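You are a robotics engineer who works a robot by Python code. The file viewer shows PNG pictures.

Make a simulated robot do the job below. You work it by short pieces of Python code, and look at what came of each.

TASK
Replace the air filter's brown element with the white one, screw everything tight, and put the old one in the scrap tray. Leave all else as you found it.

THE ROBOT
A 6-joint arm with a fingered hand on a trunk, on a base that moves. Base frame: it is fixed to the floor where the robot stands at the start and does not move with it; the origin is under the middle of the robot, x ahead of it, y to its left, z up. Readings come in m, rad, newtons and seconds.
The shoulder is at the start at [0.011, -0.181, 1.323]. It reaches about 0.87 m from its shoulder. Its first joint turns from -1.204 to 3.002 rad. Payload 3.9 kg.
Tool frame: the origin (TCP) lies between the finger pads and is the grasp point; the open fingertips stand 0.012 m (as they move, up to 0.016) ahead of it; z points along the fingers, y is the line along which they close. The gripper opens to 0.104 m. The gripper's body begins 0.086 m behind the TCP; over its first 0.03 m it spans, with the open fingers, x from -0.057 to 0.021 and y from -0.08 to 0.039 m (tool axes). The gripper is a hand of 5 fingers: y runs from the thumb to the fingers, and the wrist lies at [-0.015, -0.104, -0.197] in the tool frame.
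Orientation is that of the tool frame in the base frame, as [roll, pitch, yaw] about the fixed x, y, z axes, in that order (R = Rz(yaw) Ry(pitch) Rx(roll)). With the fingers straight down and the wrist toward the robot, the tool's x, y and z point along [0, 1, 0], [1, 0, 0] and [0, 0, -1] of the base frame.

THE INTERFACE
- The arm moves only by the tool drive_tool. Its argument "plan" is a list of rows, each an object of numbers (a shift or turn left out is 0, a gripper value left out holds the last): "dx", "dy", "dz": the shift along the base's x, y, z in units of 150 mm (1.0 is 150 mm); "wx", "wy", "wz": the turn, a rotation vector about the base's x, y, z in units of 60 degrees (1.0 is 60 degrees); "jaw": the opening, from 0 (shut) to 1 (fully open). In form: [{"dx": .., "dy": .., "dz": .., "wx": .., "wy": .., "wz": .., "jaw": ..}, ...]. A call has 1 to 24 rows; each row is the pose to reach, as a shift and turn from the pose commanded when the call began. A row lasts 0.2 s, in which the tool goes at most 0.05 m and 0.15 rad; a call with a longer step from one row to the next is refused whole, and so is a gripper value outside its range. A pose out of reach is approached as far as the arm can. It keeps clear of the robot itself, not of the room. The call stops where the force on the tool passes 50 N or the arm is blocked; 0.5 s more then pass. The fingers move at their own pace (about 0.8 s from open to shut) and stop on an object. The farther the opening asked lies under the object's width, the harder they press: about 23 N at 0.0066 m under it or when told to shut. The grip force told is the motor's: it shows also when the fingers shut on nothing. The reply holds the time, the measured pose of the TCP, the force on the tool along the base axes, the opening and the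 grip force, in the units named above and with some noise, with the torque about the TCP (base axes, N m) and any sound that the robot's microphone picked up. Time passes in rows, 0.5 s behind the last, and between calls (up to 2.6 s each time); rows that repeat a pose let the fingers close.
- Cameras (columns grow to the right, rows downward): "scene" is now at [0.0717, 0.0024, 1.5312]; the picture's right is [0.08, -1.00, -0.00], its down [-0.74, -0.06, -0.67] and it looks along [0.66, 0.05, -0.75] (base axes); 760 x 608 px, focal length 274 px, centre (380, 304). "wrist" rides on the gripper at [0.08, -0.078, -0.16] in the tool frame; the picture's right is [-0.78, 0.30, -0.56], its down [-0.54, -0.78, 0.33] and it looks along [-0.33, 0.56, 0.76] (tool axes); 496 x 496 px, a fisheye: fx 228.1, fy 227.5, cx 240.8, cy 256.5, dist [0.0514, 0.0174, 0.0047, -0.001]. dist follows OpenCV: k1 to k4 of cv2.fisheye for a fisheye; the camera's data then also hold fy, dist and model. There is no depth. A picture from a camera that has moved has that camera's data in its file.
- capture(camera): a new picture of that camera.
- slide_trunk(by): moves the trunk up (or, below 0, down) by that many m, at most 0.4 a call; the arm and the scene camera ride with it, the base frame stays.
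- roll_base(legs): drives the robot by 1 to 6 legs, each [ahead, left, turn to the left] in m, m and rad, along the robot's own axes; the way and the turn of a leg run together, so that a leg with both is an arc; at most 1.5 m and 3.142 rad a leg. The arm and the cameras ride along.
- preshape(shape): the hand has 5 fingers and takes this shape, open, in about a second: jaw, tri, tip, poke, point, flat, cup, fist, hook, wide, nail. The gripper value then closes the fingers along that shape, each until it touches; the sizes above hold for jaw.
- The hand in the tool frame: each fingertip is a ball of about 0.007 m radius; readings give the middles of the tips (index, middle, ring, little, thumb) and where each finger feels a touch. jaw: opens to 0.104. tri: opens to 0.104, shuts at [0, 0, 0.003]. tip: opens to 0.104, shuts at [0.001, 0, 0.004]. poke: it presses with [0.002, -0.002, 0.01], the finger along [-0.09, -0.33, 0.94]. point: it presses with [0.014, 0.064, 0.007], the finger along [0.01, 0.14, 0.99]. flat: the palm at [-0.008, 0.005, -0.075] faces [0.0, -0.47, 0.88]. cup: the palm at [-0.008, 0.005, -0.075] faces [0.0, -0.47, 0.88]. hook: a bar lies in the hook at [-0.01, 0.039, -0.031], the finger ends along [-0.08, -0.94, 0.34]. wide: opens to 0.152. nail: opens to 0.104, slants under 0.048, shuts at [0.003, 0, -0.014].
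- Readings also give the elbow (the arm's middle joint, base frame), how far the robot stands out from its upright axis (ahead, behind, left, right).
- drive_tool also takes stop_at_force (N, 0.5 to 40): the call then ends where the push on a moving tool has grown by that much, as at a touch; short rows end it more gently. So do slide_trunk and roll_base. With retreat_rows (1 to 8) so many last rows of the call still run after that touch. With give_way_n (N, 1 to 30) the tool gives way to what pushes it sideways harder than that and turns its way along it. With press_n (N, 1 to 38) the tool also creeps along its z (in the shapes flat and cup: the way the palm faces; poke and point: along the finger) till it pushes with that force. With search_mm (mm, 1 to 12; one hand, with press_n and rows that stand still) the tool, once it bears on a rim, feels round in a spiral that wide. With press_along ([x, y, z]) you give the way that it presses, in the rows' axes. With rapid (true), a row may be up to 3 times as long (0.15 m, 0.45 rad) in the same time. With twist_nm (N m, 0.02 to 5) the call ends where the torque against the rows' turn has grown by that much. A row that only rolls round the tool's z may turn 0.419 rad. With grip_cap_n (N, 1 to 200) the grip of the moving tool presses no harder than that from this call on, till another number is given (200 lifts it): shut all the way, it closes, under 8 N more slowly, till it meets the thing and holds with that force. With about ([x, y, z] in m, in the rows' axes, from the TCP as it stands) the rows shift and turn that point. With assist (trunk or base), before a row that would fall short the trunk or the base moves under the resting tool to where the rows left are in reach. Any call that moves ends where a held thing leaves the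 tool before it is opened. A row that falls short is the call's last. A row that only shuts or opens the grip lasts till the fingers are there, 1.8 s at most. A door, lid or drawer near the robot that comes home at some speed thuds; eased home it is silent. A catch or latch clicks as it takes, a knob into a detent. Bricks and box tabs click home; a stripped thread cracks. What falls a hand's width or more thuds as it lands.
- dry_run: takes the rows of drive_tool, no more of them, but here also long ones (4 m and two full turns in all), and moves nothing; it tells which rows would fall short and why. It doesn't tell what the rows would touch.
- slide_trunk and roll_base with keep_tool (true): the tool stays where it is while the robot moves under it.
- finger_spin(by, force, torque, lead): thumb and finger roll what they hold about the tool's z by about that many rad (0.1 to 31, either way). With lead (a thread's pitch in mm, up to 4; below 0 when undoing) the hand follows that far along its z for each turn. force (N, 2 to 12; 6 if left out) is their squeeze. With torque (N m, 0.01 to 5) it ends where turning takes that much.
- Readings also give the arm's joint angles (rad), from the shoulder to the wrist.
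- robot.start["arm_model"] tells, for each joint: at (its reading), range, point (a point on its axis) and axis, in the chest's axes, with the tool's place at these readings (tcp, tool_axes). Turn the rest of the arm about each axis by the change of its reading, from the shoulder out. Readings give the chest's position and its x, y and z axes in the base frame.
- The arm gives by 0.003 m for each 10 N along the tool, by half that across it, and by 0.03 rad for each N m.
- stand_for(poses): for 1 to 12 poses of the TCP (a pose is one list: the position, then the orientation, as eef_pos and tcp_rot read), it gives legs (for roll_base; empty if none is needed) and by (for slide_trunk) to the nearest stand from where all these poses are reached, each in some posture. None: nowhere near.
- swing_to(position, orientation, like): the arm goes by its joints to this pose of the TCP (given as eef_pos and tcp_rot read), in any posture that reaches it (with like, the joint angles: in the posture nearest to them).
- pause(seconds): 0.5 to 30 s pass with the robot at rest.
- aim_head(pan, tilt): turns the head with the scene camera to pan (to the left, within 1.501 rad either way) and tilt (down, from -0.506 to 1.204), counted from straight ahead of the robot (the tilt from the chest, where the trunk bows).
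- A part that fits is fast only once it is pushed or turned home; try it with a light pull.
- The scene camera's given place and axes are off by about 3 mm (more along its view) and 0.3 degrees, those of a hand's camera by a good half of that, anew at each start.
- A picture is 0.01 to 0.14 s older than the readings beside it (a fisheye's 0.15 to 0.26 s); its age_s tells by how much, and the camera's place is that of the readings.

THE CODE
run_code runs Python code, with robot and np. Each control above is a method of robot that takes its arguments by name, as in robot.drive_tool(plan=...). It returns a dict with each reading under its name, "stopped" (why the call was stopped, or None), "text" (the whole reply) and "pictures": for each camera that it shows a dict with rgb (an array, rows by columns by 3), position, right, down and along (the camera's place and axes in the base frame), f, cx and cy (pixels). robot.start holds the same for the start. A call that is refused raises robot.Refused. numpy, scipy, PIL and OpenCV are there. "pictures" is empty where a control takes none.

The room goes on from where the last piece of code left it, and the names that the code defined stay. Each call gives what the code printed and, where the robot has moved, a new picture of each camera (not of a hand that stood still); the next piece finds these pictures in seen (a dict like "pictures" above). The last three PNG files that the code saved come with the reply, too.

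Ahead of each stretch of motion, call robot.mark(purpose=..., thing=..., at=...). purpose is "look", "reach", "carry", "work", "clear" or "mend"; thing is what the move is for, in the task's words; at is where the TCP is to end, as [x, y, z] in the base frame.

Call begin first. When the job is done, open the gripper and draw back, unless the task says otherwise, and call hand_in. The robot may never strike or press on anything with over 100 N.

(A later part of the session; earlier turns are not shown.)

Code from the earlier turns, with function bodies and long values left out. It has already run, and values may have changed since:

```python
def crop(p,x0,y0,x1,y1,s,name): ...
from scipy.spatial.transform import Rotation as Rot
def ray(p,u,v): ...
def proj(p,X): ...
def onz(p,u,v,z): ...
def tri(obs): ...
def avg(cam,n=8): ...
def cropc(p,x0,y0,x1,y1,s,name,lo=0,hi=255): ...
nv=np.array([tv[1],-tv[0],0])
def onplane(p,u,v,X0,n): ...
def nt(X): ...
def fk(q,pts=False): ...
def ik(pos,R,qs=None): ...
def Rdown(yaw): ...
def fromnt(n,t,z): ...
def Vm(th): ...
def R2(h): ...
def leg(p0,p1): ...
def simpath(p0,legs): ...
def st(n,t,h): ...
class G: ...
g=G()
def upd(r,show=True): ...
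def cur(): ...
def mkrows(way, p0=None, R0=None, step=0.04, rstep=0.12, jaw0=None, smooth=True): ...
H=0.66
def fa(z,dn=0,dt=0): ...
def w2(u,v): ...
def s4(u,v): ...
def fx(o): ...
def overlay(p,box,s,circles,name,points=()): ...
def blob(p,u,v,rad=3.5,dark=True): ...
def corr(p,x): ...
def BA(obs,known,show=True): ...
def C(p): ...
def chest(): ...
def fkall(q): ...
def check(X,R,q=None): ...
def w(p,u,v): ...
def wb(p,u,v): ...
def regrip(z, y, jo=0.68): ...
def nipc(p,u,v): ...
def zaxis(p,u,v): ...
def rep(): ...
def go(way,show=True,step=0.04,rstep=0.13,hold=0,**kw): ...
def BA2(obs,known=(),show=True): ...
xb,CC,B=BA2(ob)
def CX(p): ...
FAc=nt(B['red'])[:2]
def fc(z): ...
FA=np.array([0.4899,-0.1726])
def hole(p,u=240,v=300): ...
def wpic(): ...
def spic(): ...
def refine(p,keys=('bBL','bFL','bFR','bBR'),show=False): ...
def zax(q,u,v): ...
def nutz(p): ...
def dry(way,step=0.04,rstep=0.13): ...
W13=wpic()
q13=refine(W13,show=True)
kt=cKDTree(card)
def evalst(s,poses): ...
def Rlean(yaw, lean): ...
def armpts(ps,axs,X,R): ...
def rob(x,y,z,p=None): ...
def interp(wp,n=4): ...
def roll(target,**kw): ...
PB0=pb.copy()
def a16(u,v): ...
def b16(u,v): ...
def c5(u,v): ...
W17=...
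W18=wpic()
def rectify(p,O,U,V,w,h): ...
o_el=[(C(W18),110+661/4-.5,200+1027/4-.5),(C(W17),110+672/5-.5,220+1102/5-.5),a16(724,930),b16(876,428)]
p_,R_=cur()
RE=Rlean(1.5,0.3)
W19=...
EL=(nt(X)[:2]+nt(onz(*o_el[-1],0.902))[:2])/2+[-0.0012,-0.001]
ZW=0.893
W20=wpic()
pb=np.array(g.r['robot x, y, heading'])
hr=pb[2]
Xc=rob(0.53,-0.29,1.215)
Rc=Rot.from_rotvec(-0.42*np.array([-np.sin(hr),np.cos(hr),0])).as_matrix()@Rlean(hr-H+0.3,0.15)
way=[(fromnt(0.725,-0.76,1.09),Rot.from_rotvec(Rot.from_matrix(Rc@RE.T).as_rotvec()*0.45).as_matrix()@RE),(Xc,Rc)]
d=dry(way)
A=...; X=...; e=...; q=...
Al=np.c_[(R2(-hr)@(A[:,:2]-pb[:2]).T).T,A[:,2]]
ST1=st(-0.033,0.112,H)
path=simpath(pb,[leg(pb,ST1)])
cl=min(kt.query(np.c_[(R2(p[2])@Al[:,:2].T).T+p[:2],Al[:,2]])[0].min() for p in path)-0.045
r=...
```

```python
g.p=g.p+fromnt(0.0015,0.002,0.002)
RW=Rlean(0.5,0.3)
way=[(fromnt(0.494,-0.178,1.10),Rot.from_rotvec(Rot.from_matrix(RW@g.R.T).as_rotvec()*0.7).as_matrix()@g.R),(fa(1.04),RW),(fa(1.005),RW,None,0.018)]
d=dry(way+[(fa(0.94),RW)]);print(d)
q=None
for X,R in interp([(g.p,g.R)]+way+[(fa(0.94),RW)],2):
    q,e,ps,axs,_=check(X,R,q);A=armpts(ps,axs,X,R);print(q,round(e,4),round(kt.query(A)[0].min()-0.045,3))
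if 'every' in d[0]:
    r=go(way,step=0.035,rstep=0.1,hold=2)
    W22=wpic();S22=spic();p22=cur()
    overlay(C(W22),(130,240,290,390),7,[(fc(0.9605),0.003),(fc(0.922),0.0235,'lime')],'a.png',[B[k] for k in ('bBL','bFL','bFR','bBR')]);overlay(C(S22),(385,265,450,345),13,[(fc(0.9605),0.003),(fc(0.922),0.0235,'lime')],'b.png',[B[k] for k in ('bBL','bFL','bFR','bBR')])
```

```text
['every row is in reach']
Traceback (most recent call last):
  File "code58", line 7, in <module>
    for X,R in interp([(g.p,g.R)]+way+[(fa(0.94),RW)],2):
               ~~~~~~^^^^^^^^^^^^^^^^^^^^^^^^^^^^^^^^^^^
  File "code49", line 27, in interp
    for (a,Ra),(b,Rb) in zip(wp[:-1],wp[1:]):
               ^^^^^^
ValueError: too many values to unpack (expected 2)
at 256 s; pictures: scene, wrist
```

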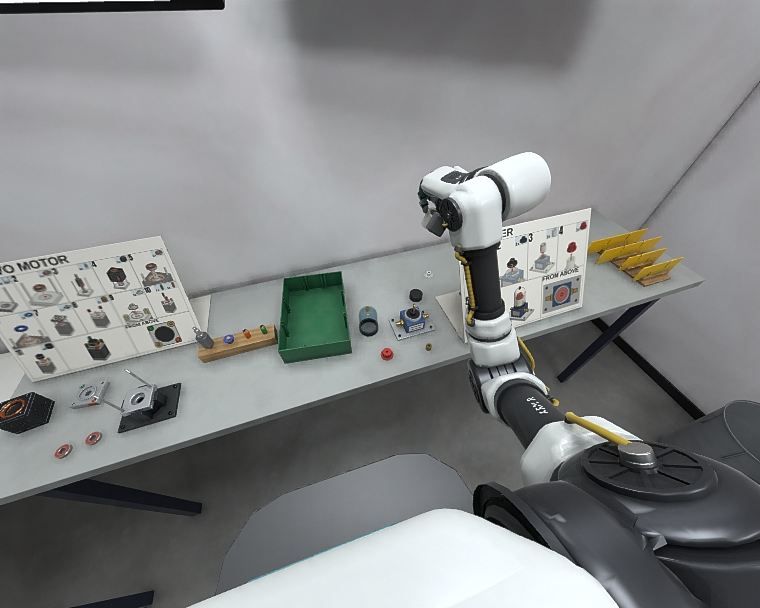

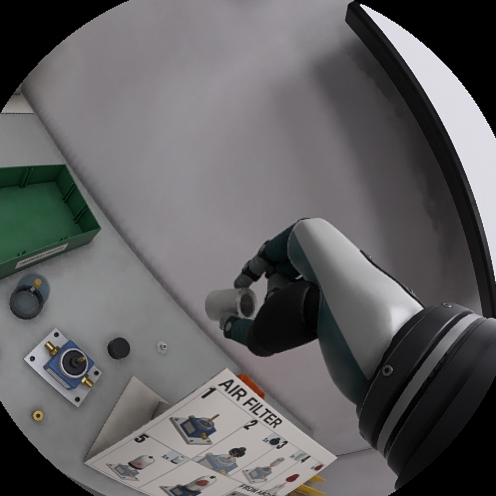

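```python
q=None;ok=True
for X,R in interp([(g.p,g.R)]+[w_[:2] for w_ in way]+[(fa(0.94),RW)],2):
    q,e,ps,axs,_=check(X,R,q);A=armpts(ps,axs,X,R);c_=kt.query(A)[0].min()-0.045;ok&=c_>0.03;print(q,round(e,4),round(c_,3))
if ok:
    r=go(way,step=0.035,rstep=0.1,hold=2)
    W22=wpic();S22=spic();p22=cur()
    overlay(C(W22),(130,240,290,390),7,[(fc(0.9605),0.003),(fc(0.922),0.0235,'lime')],'a.png',[B[k] for k in ('bBL','bFL','bFR','bBR')]);overlay(C(S22),(385,265,450,345),13,[(fc(0.9605),0.003),(fc(0.922),0.0235,'lime')],'b.png',[B[k] for k in ('bBL','bFL','bFR','bBR')])
```

```text
[ 0.58    0.3633  0.      2.1999  0.38   -1.6512 -0.1107] 0.0 0.09
[ 0.5115  0.3031  0.      2.1567  0.3607 -1.681  -0.24  ] 0.0 0.068
[ 0.4587  0.2266  0.      2.0837  0.3108 -1.7033 -0.3838] 0.0 0.068
[ 0.4301  0.1941  0.      2.0381  0.2826 -1.6926 -0.4483] 0.0 0.069
[ 0.4062  0.1616  0.      1.9848  0.2515 -1.6782 -0.5121] 0.0 0.072
[ 0.3733  0.1578  0.      1.9661  0.2452 -1.6278 -0.5215] 0.0 0.071
[ 0.3429  0.1536  0.      1.9444  0.2392 -1.5769 -0.5312] 0.0 0.07
[ 0.2929  0.145   0.      1.8966  0.2294 -1.4815 -0.5499] 0.0 0.069
[ 0.2519  0.1359  0.      1.839   0.2216 -1.3851 -0.5693] 0.0 0.069
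t 257.6 ntz [ 0.4918 -0.173   1.0047] cmd [ 0.4899 -0.1726  1.005 ] yaw 0.496 z [ 0.1397 -0.2593] F [ 0.1 -0.1 -0.3] T [-0.03 -0.    0.  ] open 0.024 grip 12.0  {}
at 258 s; pictures: scene, wrist, a.png, b.png
```

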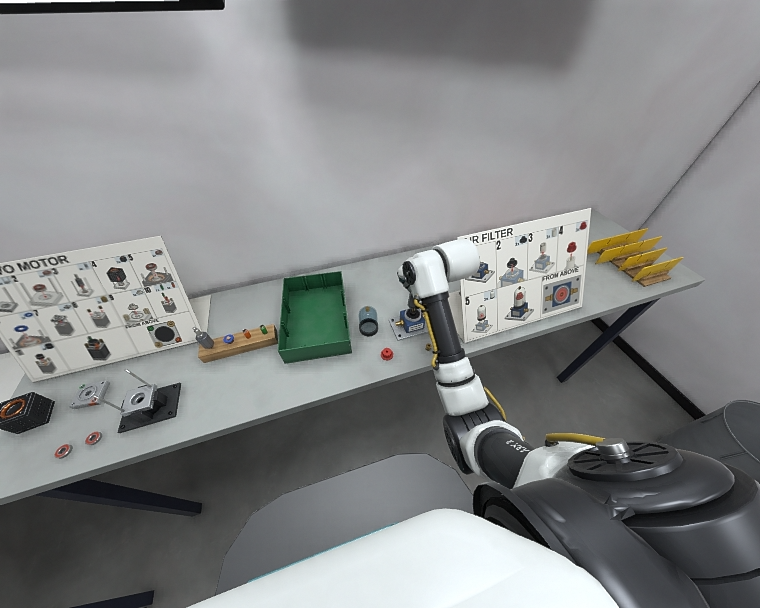

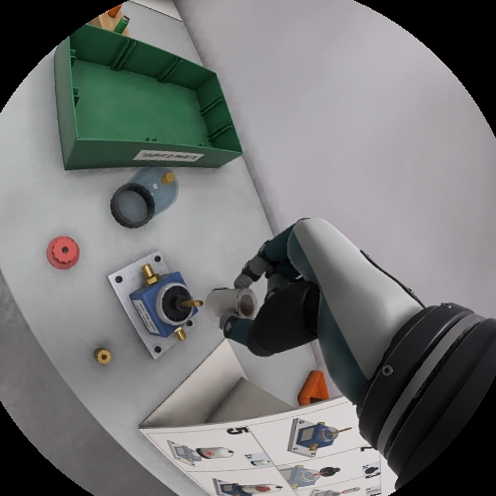

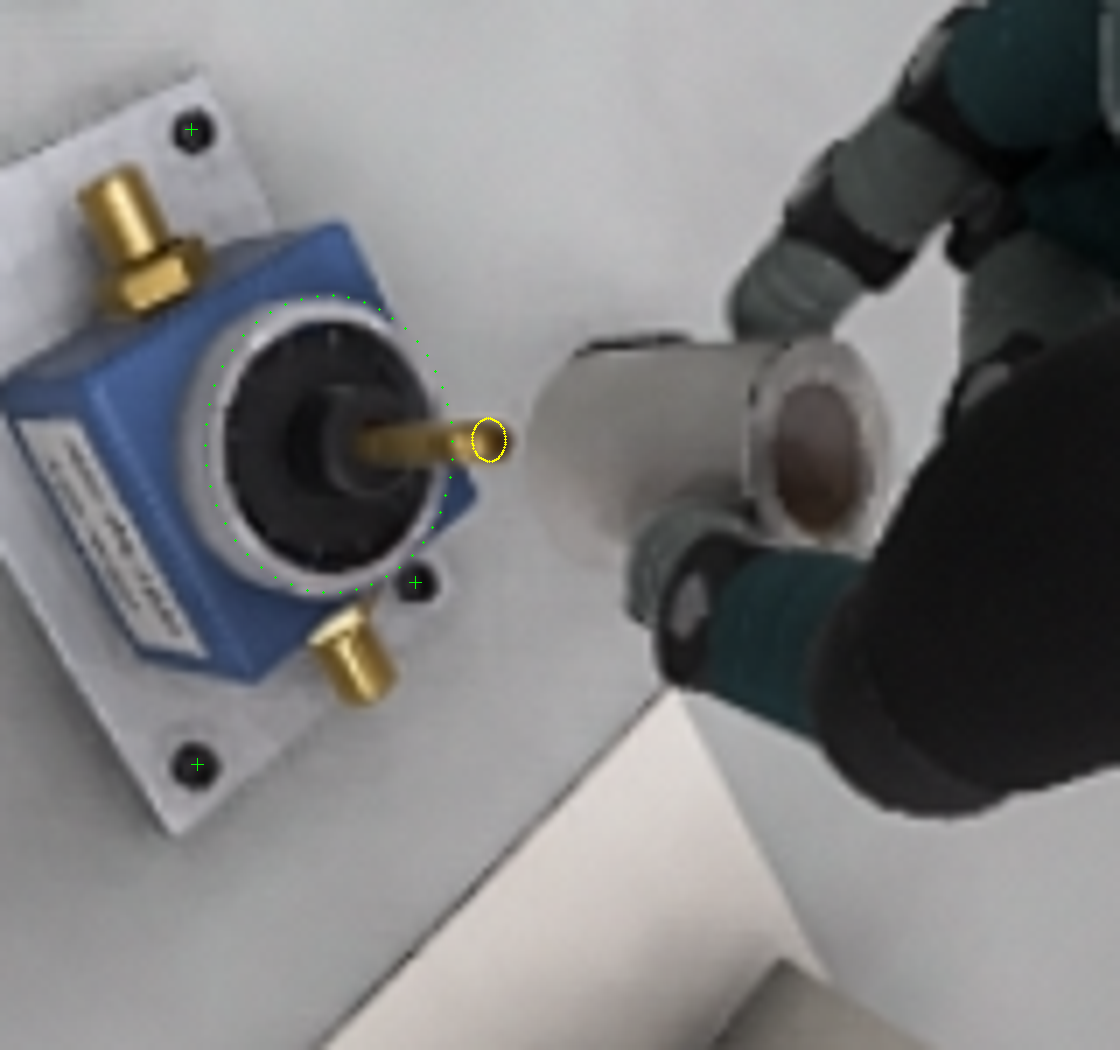

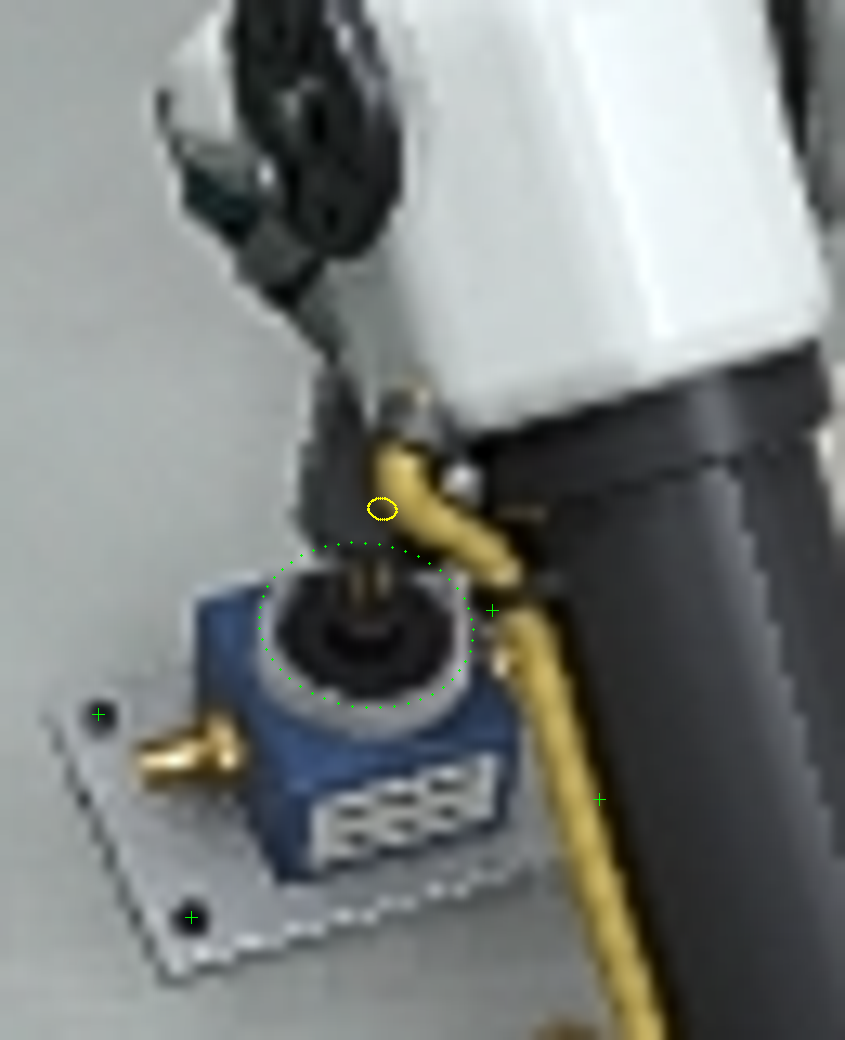

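```python
q22=refine(W22,show=True)
zt=p22[0][2]+0.009
top=onz(q22,130+817/7-.5,240+457/7-.5,zt);print('top',nt(top),'axis',FAc)
# the same at pick-up, where the element stood upright on the bench
print('pick top',nt(onz(C(W20),170+617/8-.5,250+434/8-.5,0.902)))
overlay(q22,(190,270,270,340),14,[(top,0.014),(top,0.009),(top-[0,0,0.04],0.014,'red'),(fc(zt-0.04),0.014,'cyan'),(fc(zt),0.009,'cyan')],'a.png')
overlay(q22,(150,270,220,340),14,[(fc(0.9605),0.003),(fc(0.9255),0.008,'red'),(fc(0.9155),0.0085,'cyan'),(fc(0.9155),0.02,'cyan')],'b.png')
```

```text
3 [ 0.0166 -0.3912 -0.5308  1.4421 -0.5456 -1.8786]
top [ 0.4933 -0.1782  1.0137] axis [ 0.4888 -0.172 ]
pick top [ 0.7693 -0.7897  0.902 ]
at 258 s; pictures: a.png, b.png
```

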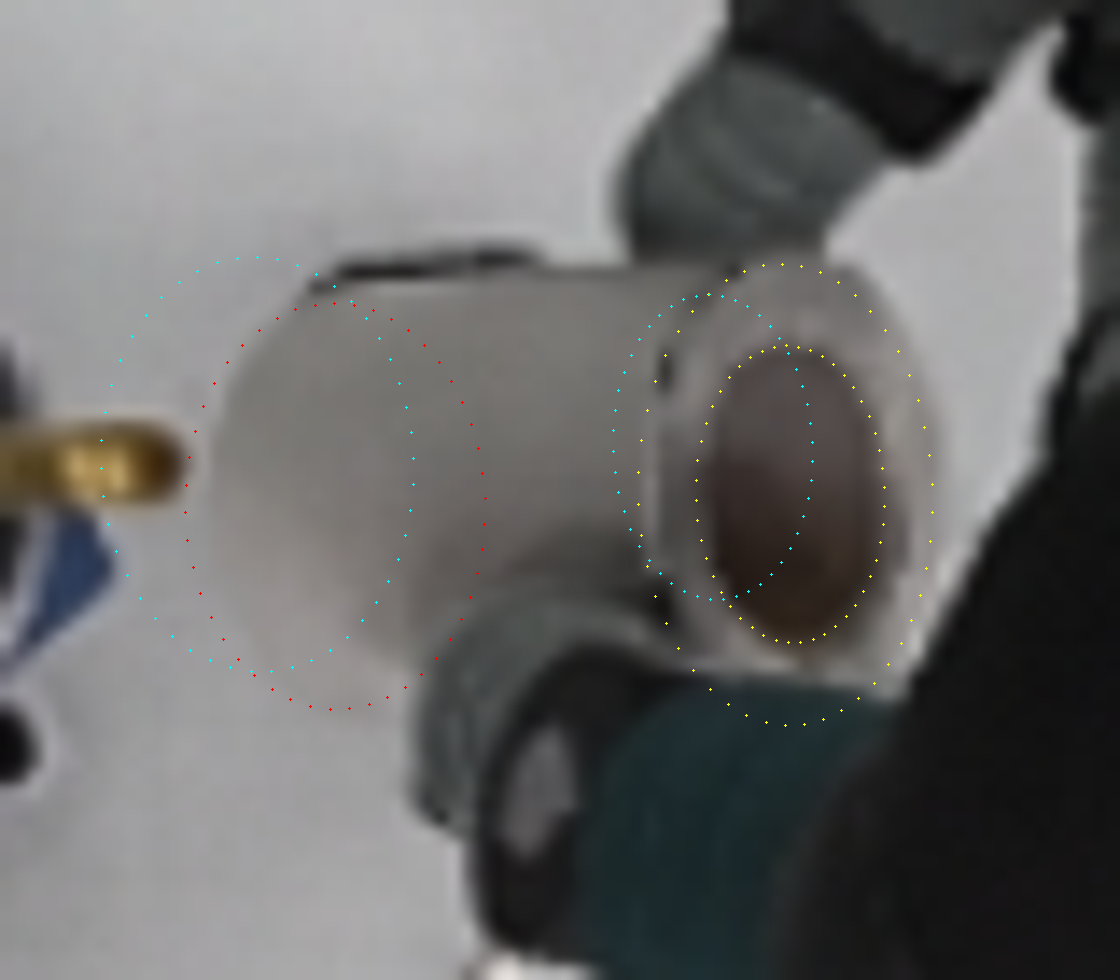

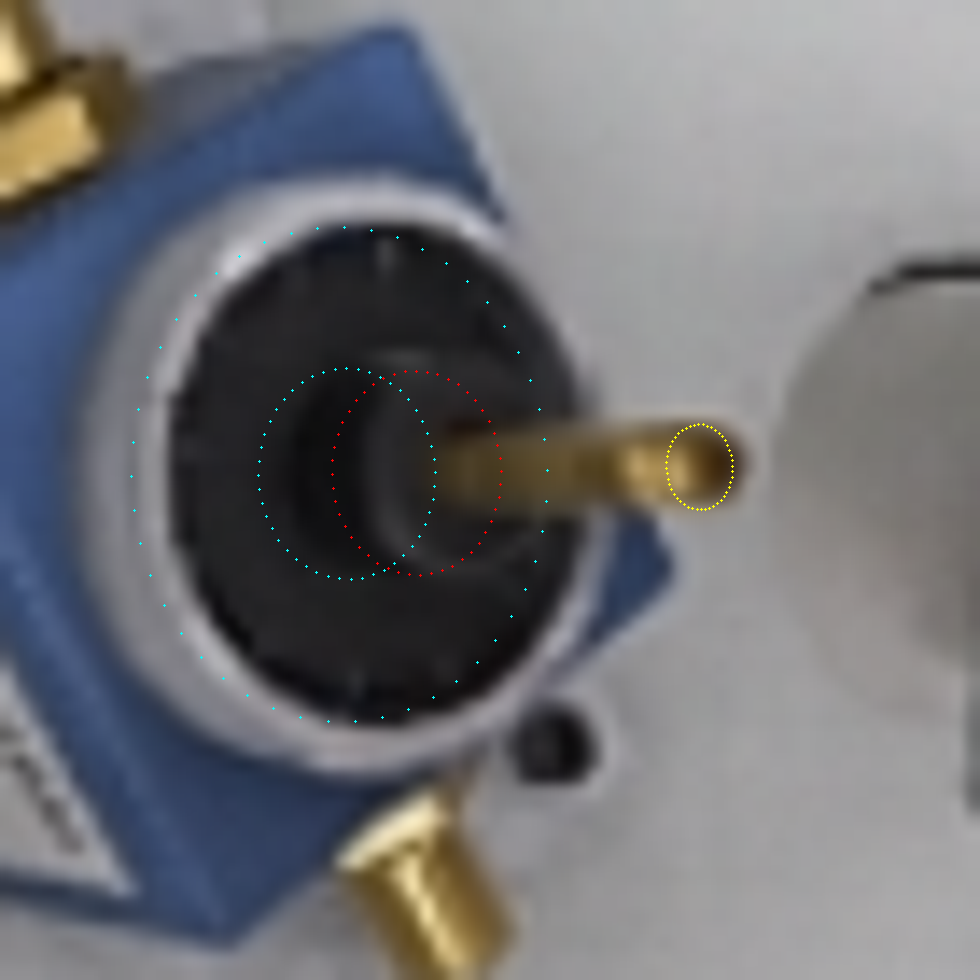

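```python
dE=np.array([-0.004,0.0055])
r=go([(fa(0.997,*dE),RW,None,0.006),(fa(0.964,*dE),RW,None,0.005)],hold=2,stop_at_force=2.5)
W23=wpic();p23=cur();q23=refine(W23,show=True)
zt=p23[0][2]+0.009
overlay(q23,(170,265,270,345),11,[(fc(zt),0.009,'cyan'),(fc(zt-0.038),0.014,'cyan'),(fc(0.922),0.0235,'lime')],'a.png')
```

```text
t 260.0 ntz [ 0.4864 -0.1677  0.9641] cmd [ 0.4859 -0.1671  0.964 ] yaw 0.496 z [ 0.1397 -0.2593] F [ 0.1  0.  -0.1] T [-0.03  0.01  0.01] open 0.024 grip 12.0  {}
3 [ 1.2554  0.668  -0.4547 -0.0957  1.7595 -3.1187]
at 260 s; pictures: scene, wrist, a.png
```

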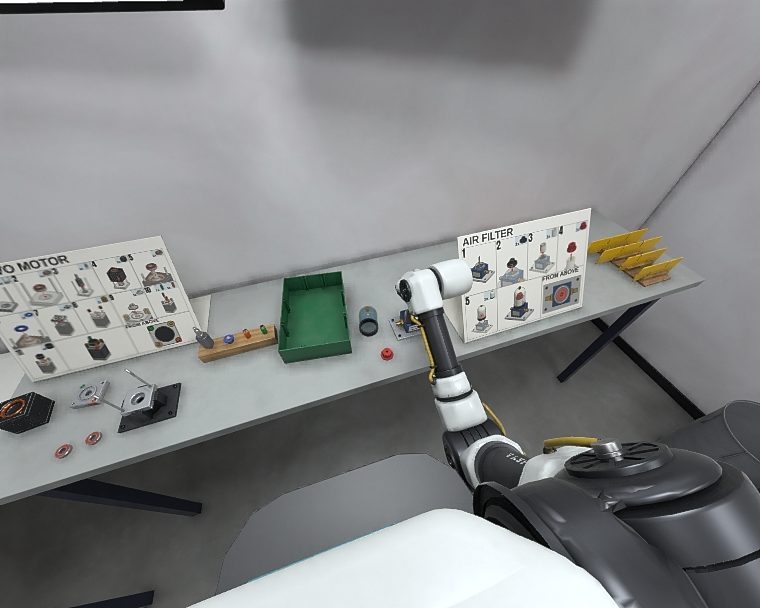

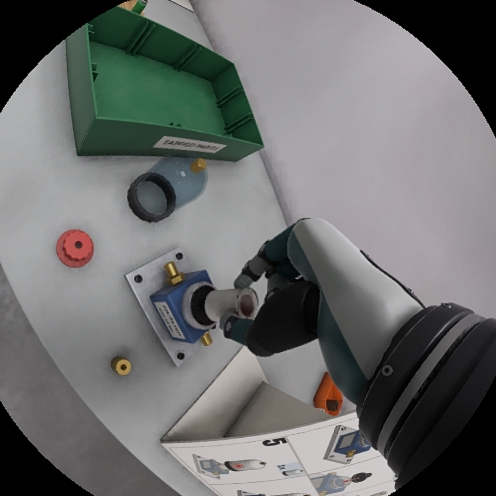

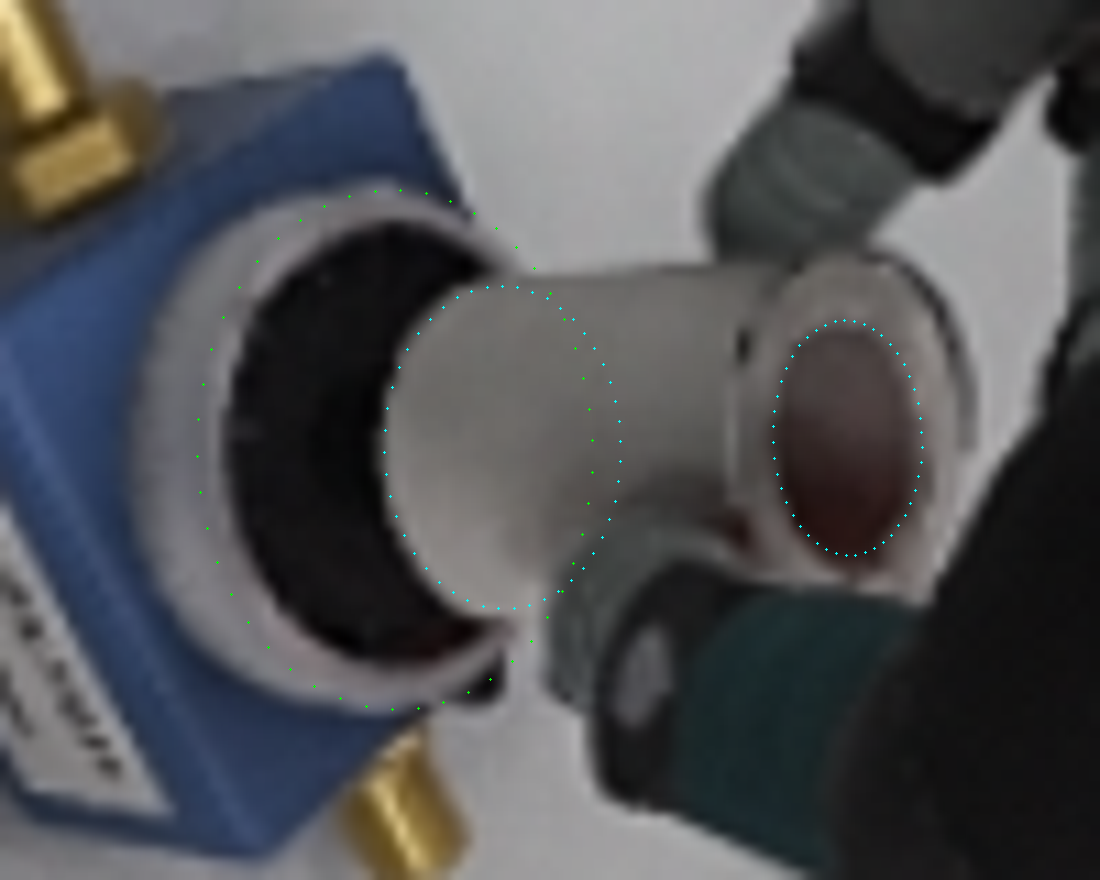

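```python
r=go([(fa(0.938,*dE),RW)],step=0.002,stop_at_force=3);print(r['touch'])
W24=wpic();p24=cur();q24=refine(W24,show=True)
overlay(q24,(170,265,270,345),11,[(fc(0.954),0.009,'cyan'),(fc(0.9605),0.003),(fc(0.922),0.0235,'lime')],'a.png')
```

```text
t 263.0 ntz [ 0.4856 -0.1672  0.9463] cmd [ 0.4859 -0.1671  0.9463] yaw 0.496 z [ 0.1414 -0.2584] F [-0.4  0.2  1.7] T [-0.02 -0.02  0.01] open 0.0243 grip 12.2 STOP: stopped in row 12: the force on the tool changed by as much as was asked; the commanded pose now lies on the row's line, as far along as the tool got {}
[[0.0001, 0.0135, 0.0046], None, None, None, [-0.0014, -0.0134, 0.0025]]
3 [ 0.3714 -0.6837 -1.3308  1.3822  0.3638 -1.9605]
at 263 s; pictures: scene, wrist, a.png
```

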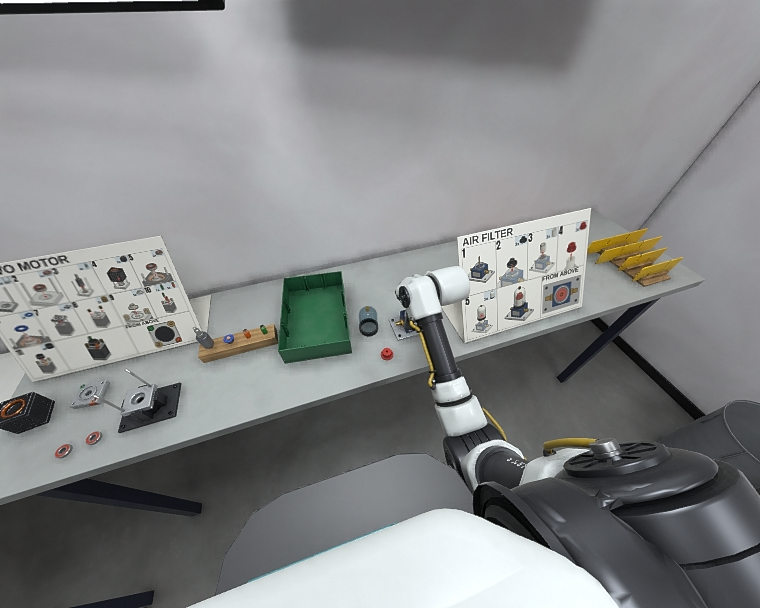

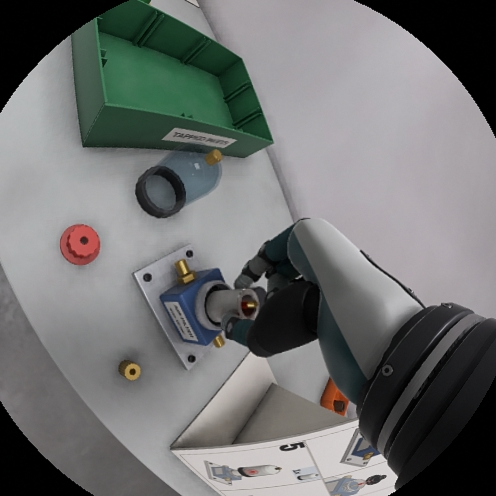

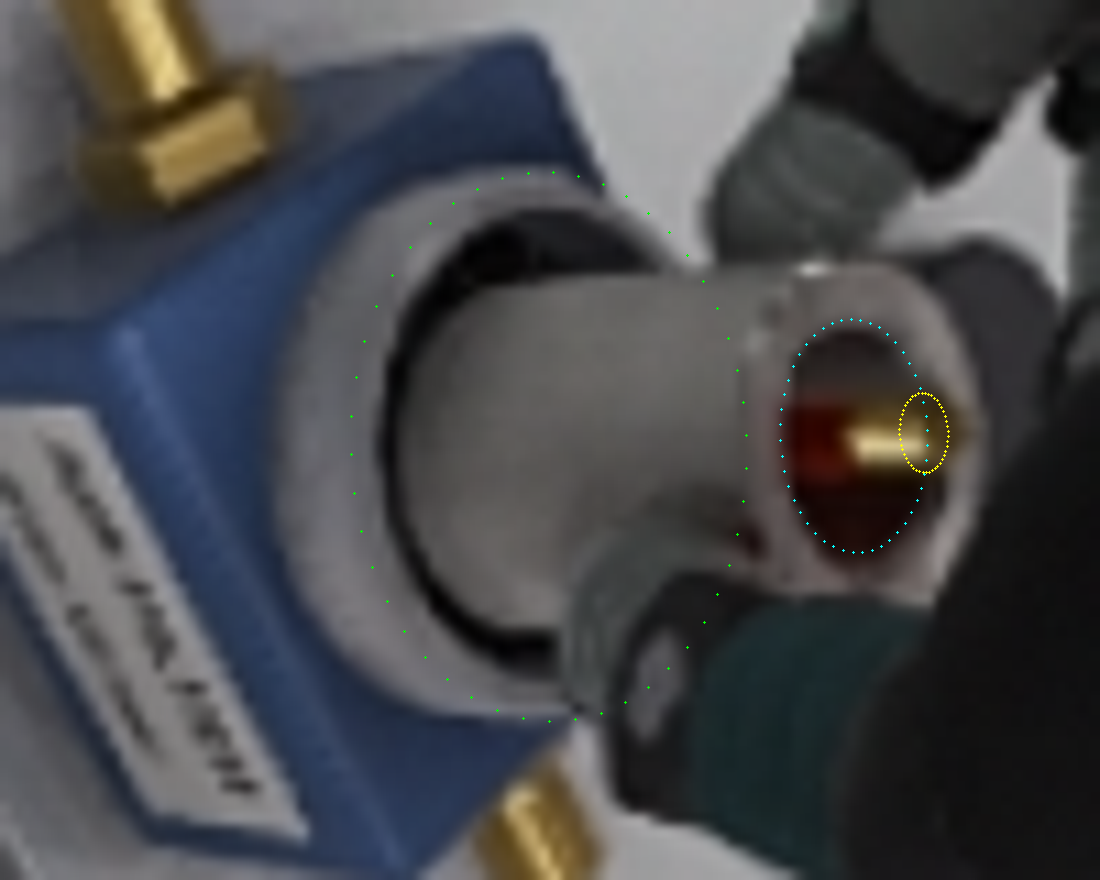

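```python
def redblob(p,u,v,rad=4.5): return blob(dict(p,rgb=np.repeat(p['rgb'][...,:1],3,2)),u,v,rad)
o_n=[(q13,*redblob(W13,86.5,281)),(q22,*redblob(W22,65,250)),(q23,*redblob(W23,77,244)),(q24,*redblob(W24,83,240))]
X,e=tri(o_n);print(nt(X),np.round(e,4),[nt(onz(*k,0.882))[:2] for k in o_n])
NUT=np.mean([nt(onz(*k,0.882))[:2] for k in o_n],0)+(FA-FAc)*0.5;print(NUT)
for y in (0.7,0.85,1.0):
    print(y,dry([(fa(0.99,*dE),RW),(fromnt(0.45,-0.12,0.995),Rdown(H+y-0.15)),(fromnt(*NUT,0.96),Rdown(H+y)),(fromnt(*NUT,0.87),Rdown(H+y))]))
```

```text
[ 0.4157 -0.0682  0.8822] [0.     0.0002 0.0001 0.0001] [array([ 0.4158, -0.0682]), array([ 0.4156, -0.0681]), array([ 0.4159, -0.0682]), array([ 0.4158, -0.0683])]
[ 0.4163 -0.0685]
0.7 ['every row is in reach']
0.85 ['every row is in reach']
1.0 ['every row is in reach']
at 263 s; pictures: scene, wrist
```

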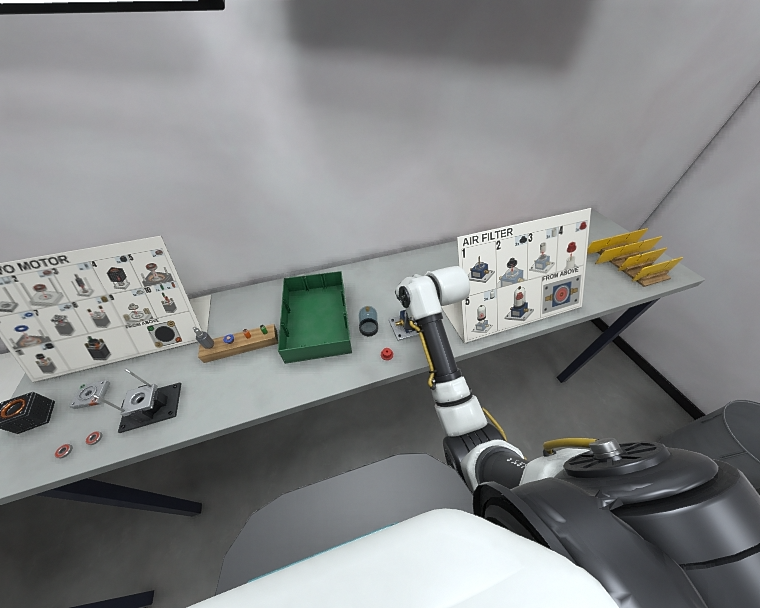

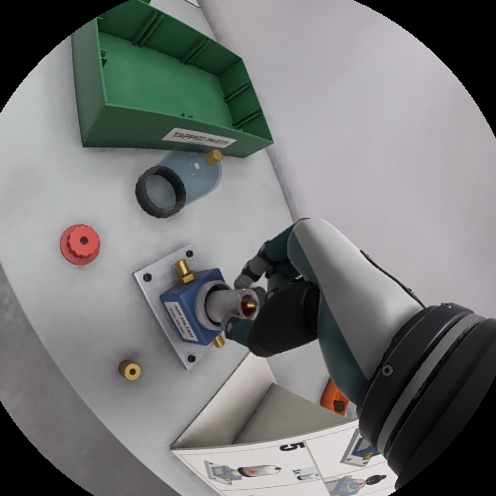

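```python
NUT=(0.4167,-0.0686);YNUT=0.75
robot.mark(purpose='clear',thing="white element",at=fa(0.99,*dE).tolist())
r=go([(g.p,g.R,0.42),(fa(0.985,*dE),RW,0.42)],step=0.014,show=False)
W25=wpic()
robot.mark(purpose='reach',thing="air filter's red nut",at=fromnt(*NUT,0.875).tolist())
r=go([(fromnt(0.45,-0.12,0.995),Rlean(0.63,0.1),0.40),(fromnt(*NUT,0.96),Rdown(H+YNUT),0.40),(fromnt(*NUT,0.895),Rdown(H+YNUT),0.38,0.022),(fromnt(*NUT,0.8755),Rdown(H+YNUT),0.38,0.01)],step=0.03,rstep=0.1,hold=2)
W26=wpic();print(hole(W26));crop(W25,150,250,280,360,8,'a.png');crop(W26,170,250,290,360,8,'b.png')
```

```text
t 268.3 ntz [ 0.4155 -0.068   0.8751] cmd [ 0.4167 -0.0686  0.8755] yaw 0.747 z [-0.0068  0.0005] F [ 0.1  0.  -0.2] T [-0.    0.01  0.02] open 0.0396 grip 0.1  {}
[242.1 300.7]
at 268 s; pictures: scene, wrist, a.png, b.png
```

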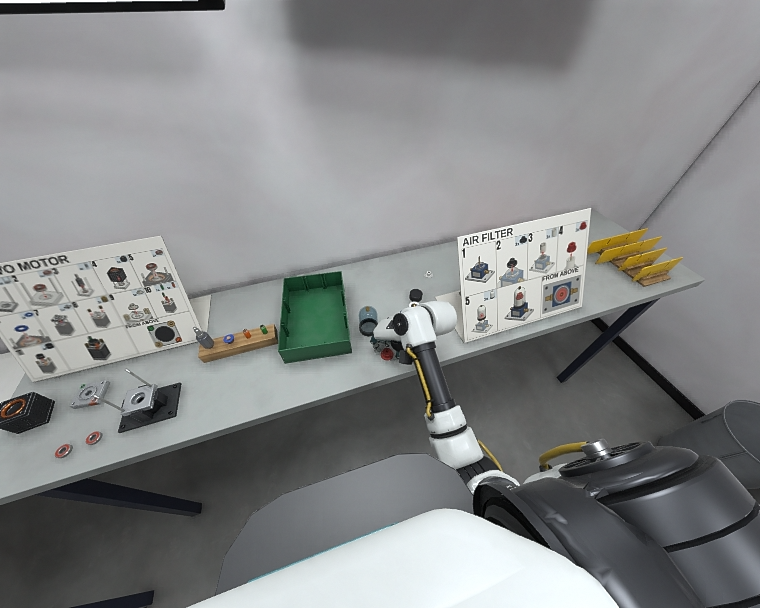

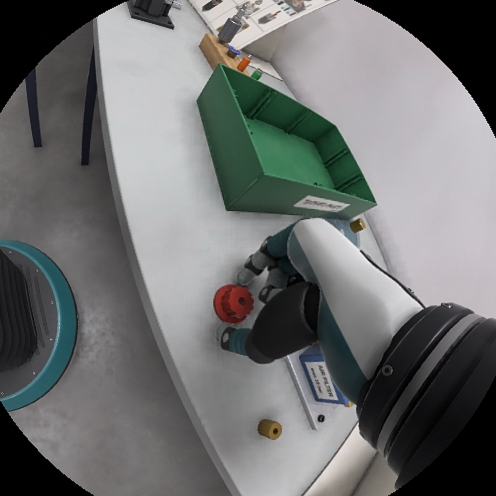

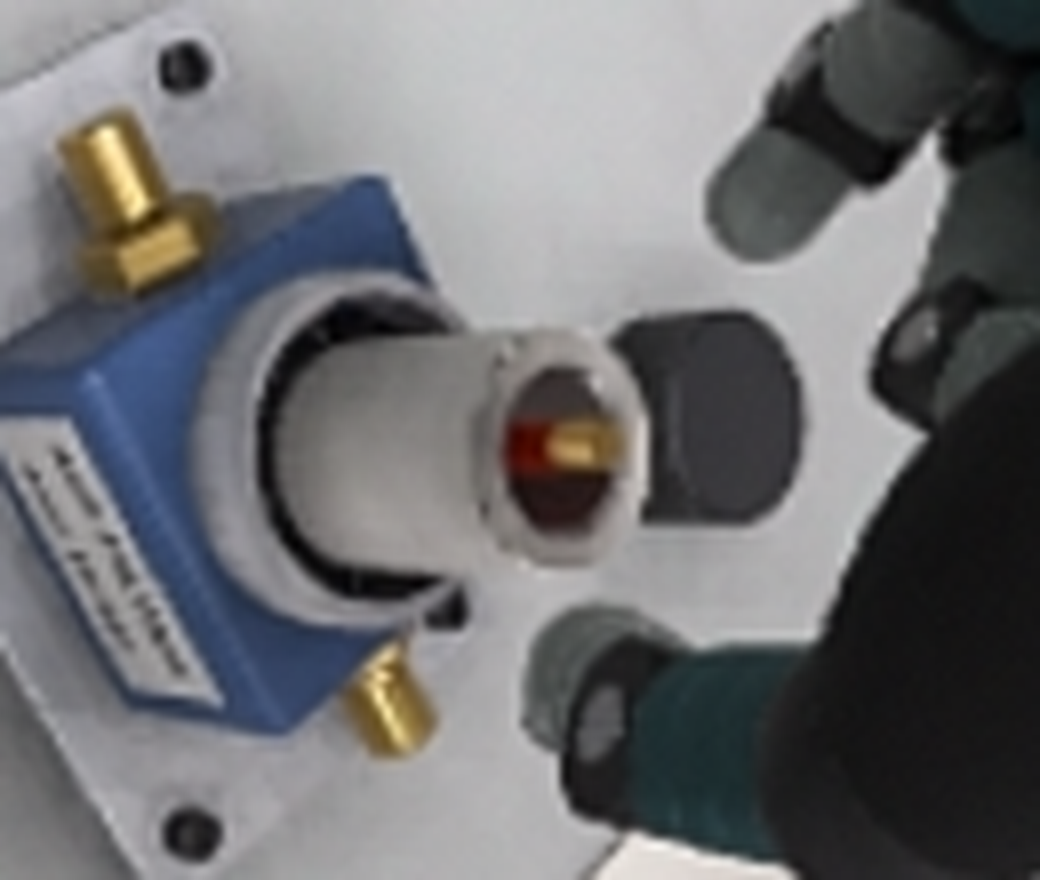

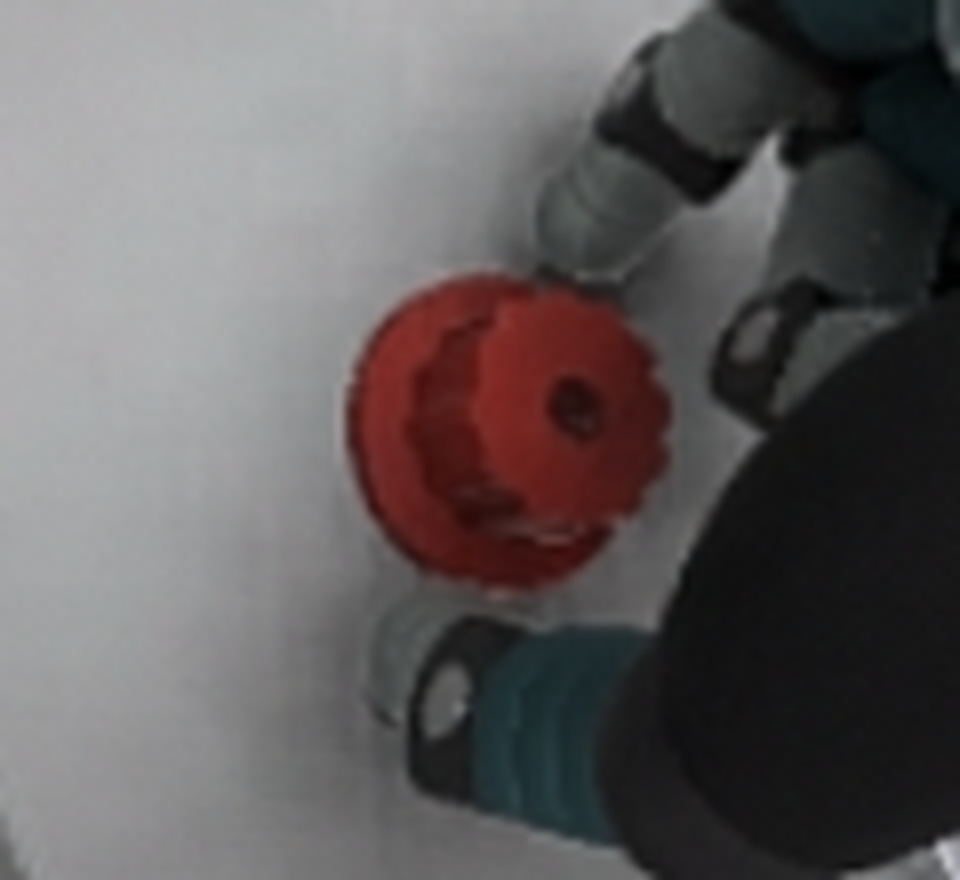

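```python
Xn=fromnt(NUT[0]+0.0012,NUT[1]-0.0009,0.8755)
r=go([(Xn,g.R,0.33),(Xn,g.R,0.0)],hold=1,grip_cap_n=15);print(r['touch'],r['fingertips'][0],r['fingertips'][4],hole(wpic()))
robot.mark(purpose='carry',thing="air filter's red nut",at=fa(0.972).tolist())
way=[(Xn+[0,0,0.02],g.R,None,0.01),(fromnt(0.425,-0.08,0.97),g.R),(fromnt(0.465,-0.135,0.998),g.R),(fa(0.995),g.R),(fa(0.984),g.R,None,0.006)]
d=dry(way);print(d)
r=go(way,step=0.03,hold=2)
W27=wpic();q27=refine(W27,show=True);p27=cur();print(hole(W27),r['touch'],zax(q27,*hole(W27)))
zt=p27[0][2]+0.0075
print(nt(onz(q27,*hole(W27),zt)),FAc)
overlay(q27,(170,255,280,355),10,[(fc(zt),0.003,'cyan'),(fc(zt),0.012,'cyan'),(fc(zt-0.0185),0.018,'cyan')],'a.png');crop(spic(),390,275,445,340,14,'b.png')
```

```text
t 270.2 ntz [ 0.4179 -0.0692  0.8737] cmd [ 0.4179 -0.0695  0.8755] yaw 0.747 z [-0.0054 -0.0009] F [ 0.1 -0.2  0.5] T [ 0.02 -0.04  0.  ] open 0.0205 grip 15.2  {}
[[0.0005, 0.0129, 0.0047], None, None, None, [0.0004, -0.0123, 0.0031]] [0.0, 0.017, 0.004] [-0.0001, -0.0166, 0.0034] [240.5 299.9]
['every row is in reach']
t 273.8 ntz [ 0.4896 -0.1722  0.9838] cmd [ 0.4899 -0.1726  0.984 ] yaw 0.745 z [-0.0026 -0.001 ] F [ 0.1  0.1 -0.1] T [ 0.   -0.03  0.01] open 0.0206 grip 14.9  {}
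4 [ 0.4701 -0.3699  0.7452  1.5626  0.432  -1.5626]
[240.4 300.1] [[0.0004, 0.0135, 0.0046], None, None, None, [0.0001, -0.0123, 0.0025]] (0.9928, -0.0001)
[ 0.4899 -0.172   0.9913] [ 0.4888 -0.172 ]
at 274 s; pictures: scene, wrist, a.png, b.png
```

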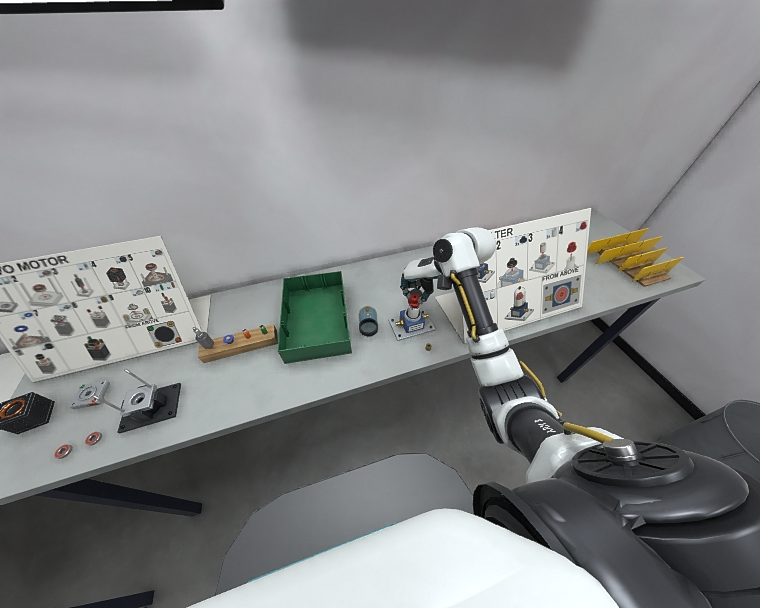

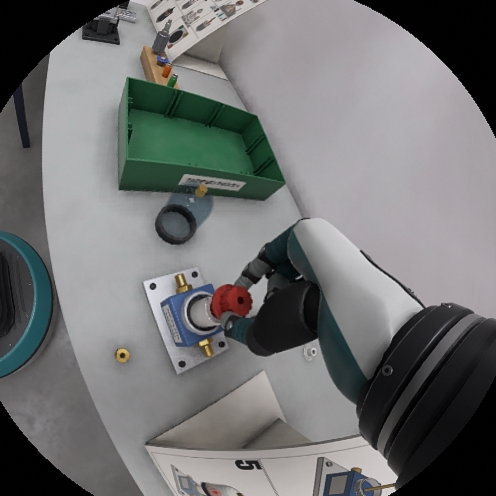

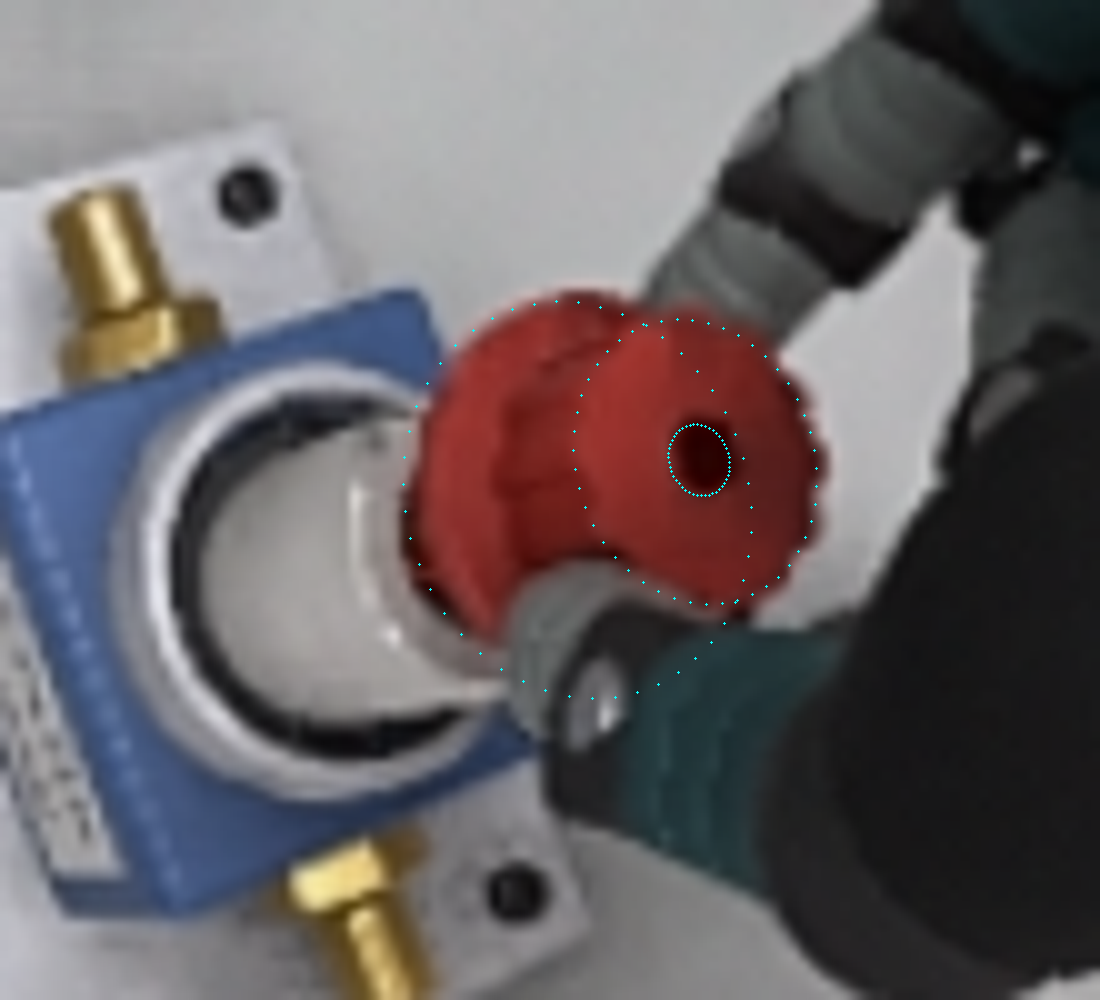

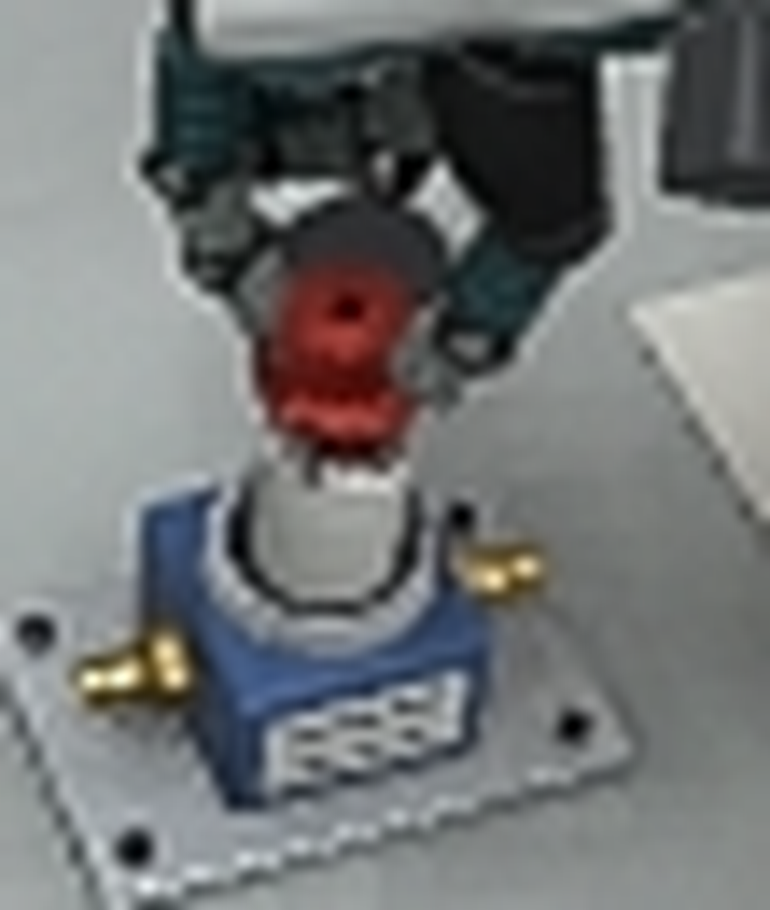

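```python
FA=np.array([0.4896,-0.1726])
r=go([(fa(0.964),g.R)],step=0.0015,stop_at_force=2.5)
W28=wpic();print(hole(W28),nutz(W28),r['touch']);crop(W28,170,250,290,360,8,'a.png')
```

```text
t 276.6 ntz [ 0.4903 -0.1722  0.9703] cmd [ 0.4897 -0.1726  0.9703] yaw 0.749 z [0.0012 0.0025] F [ 0.8  0.5 -0.1] T [ 0.06 -0.11  0.03] open 0.0204 grip 14.9 STOP: stopped in row 11: the force on the tool changed by as much as was asked; the commanded pose now lies on the row's line, as far along as the tool got {}
[240.3 301.1] (0.9783, 0.0003) [[-0.0007, 0.0136, 0.0057], None, None, None, [-0.0006, -0.0131, 0.0032]]
at 277 s; pictures: scene, wrist, a.png
```

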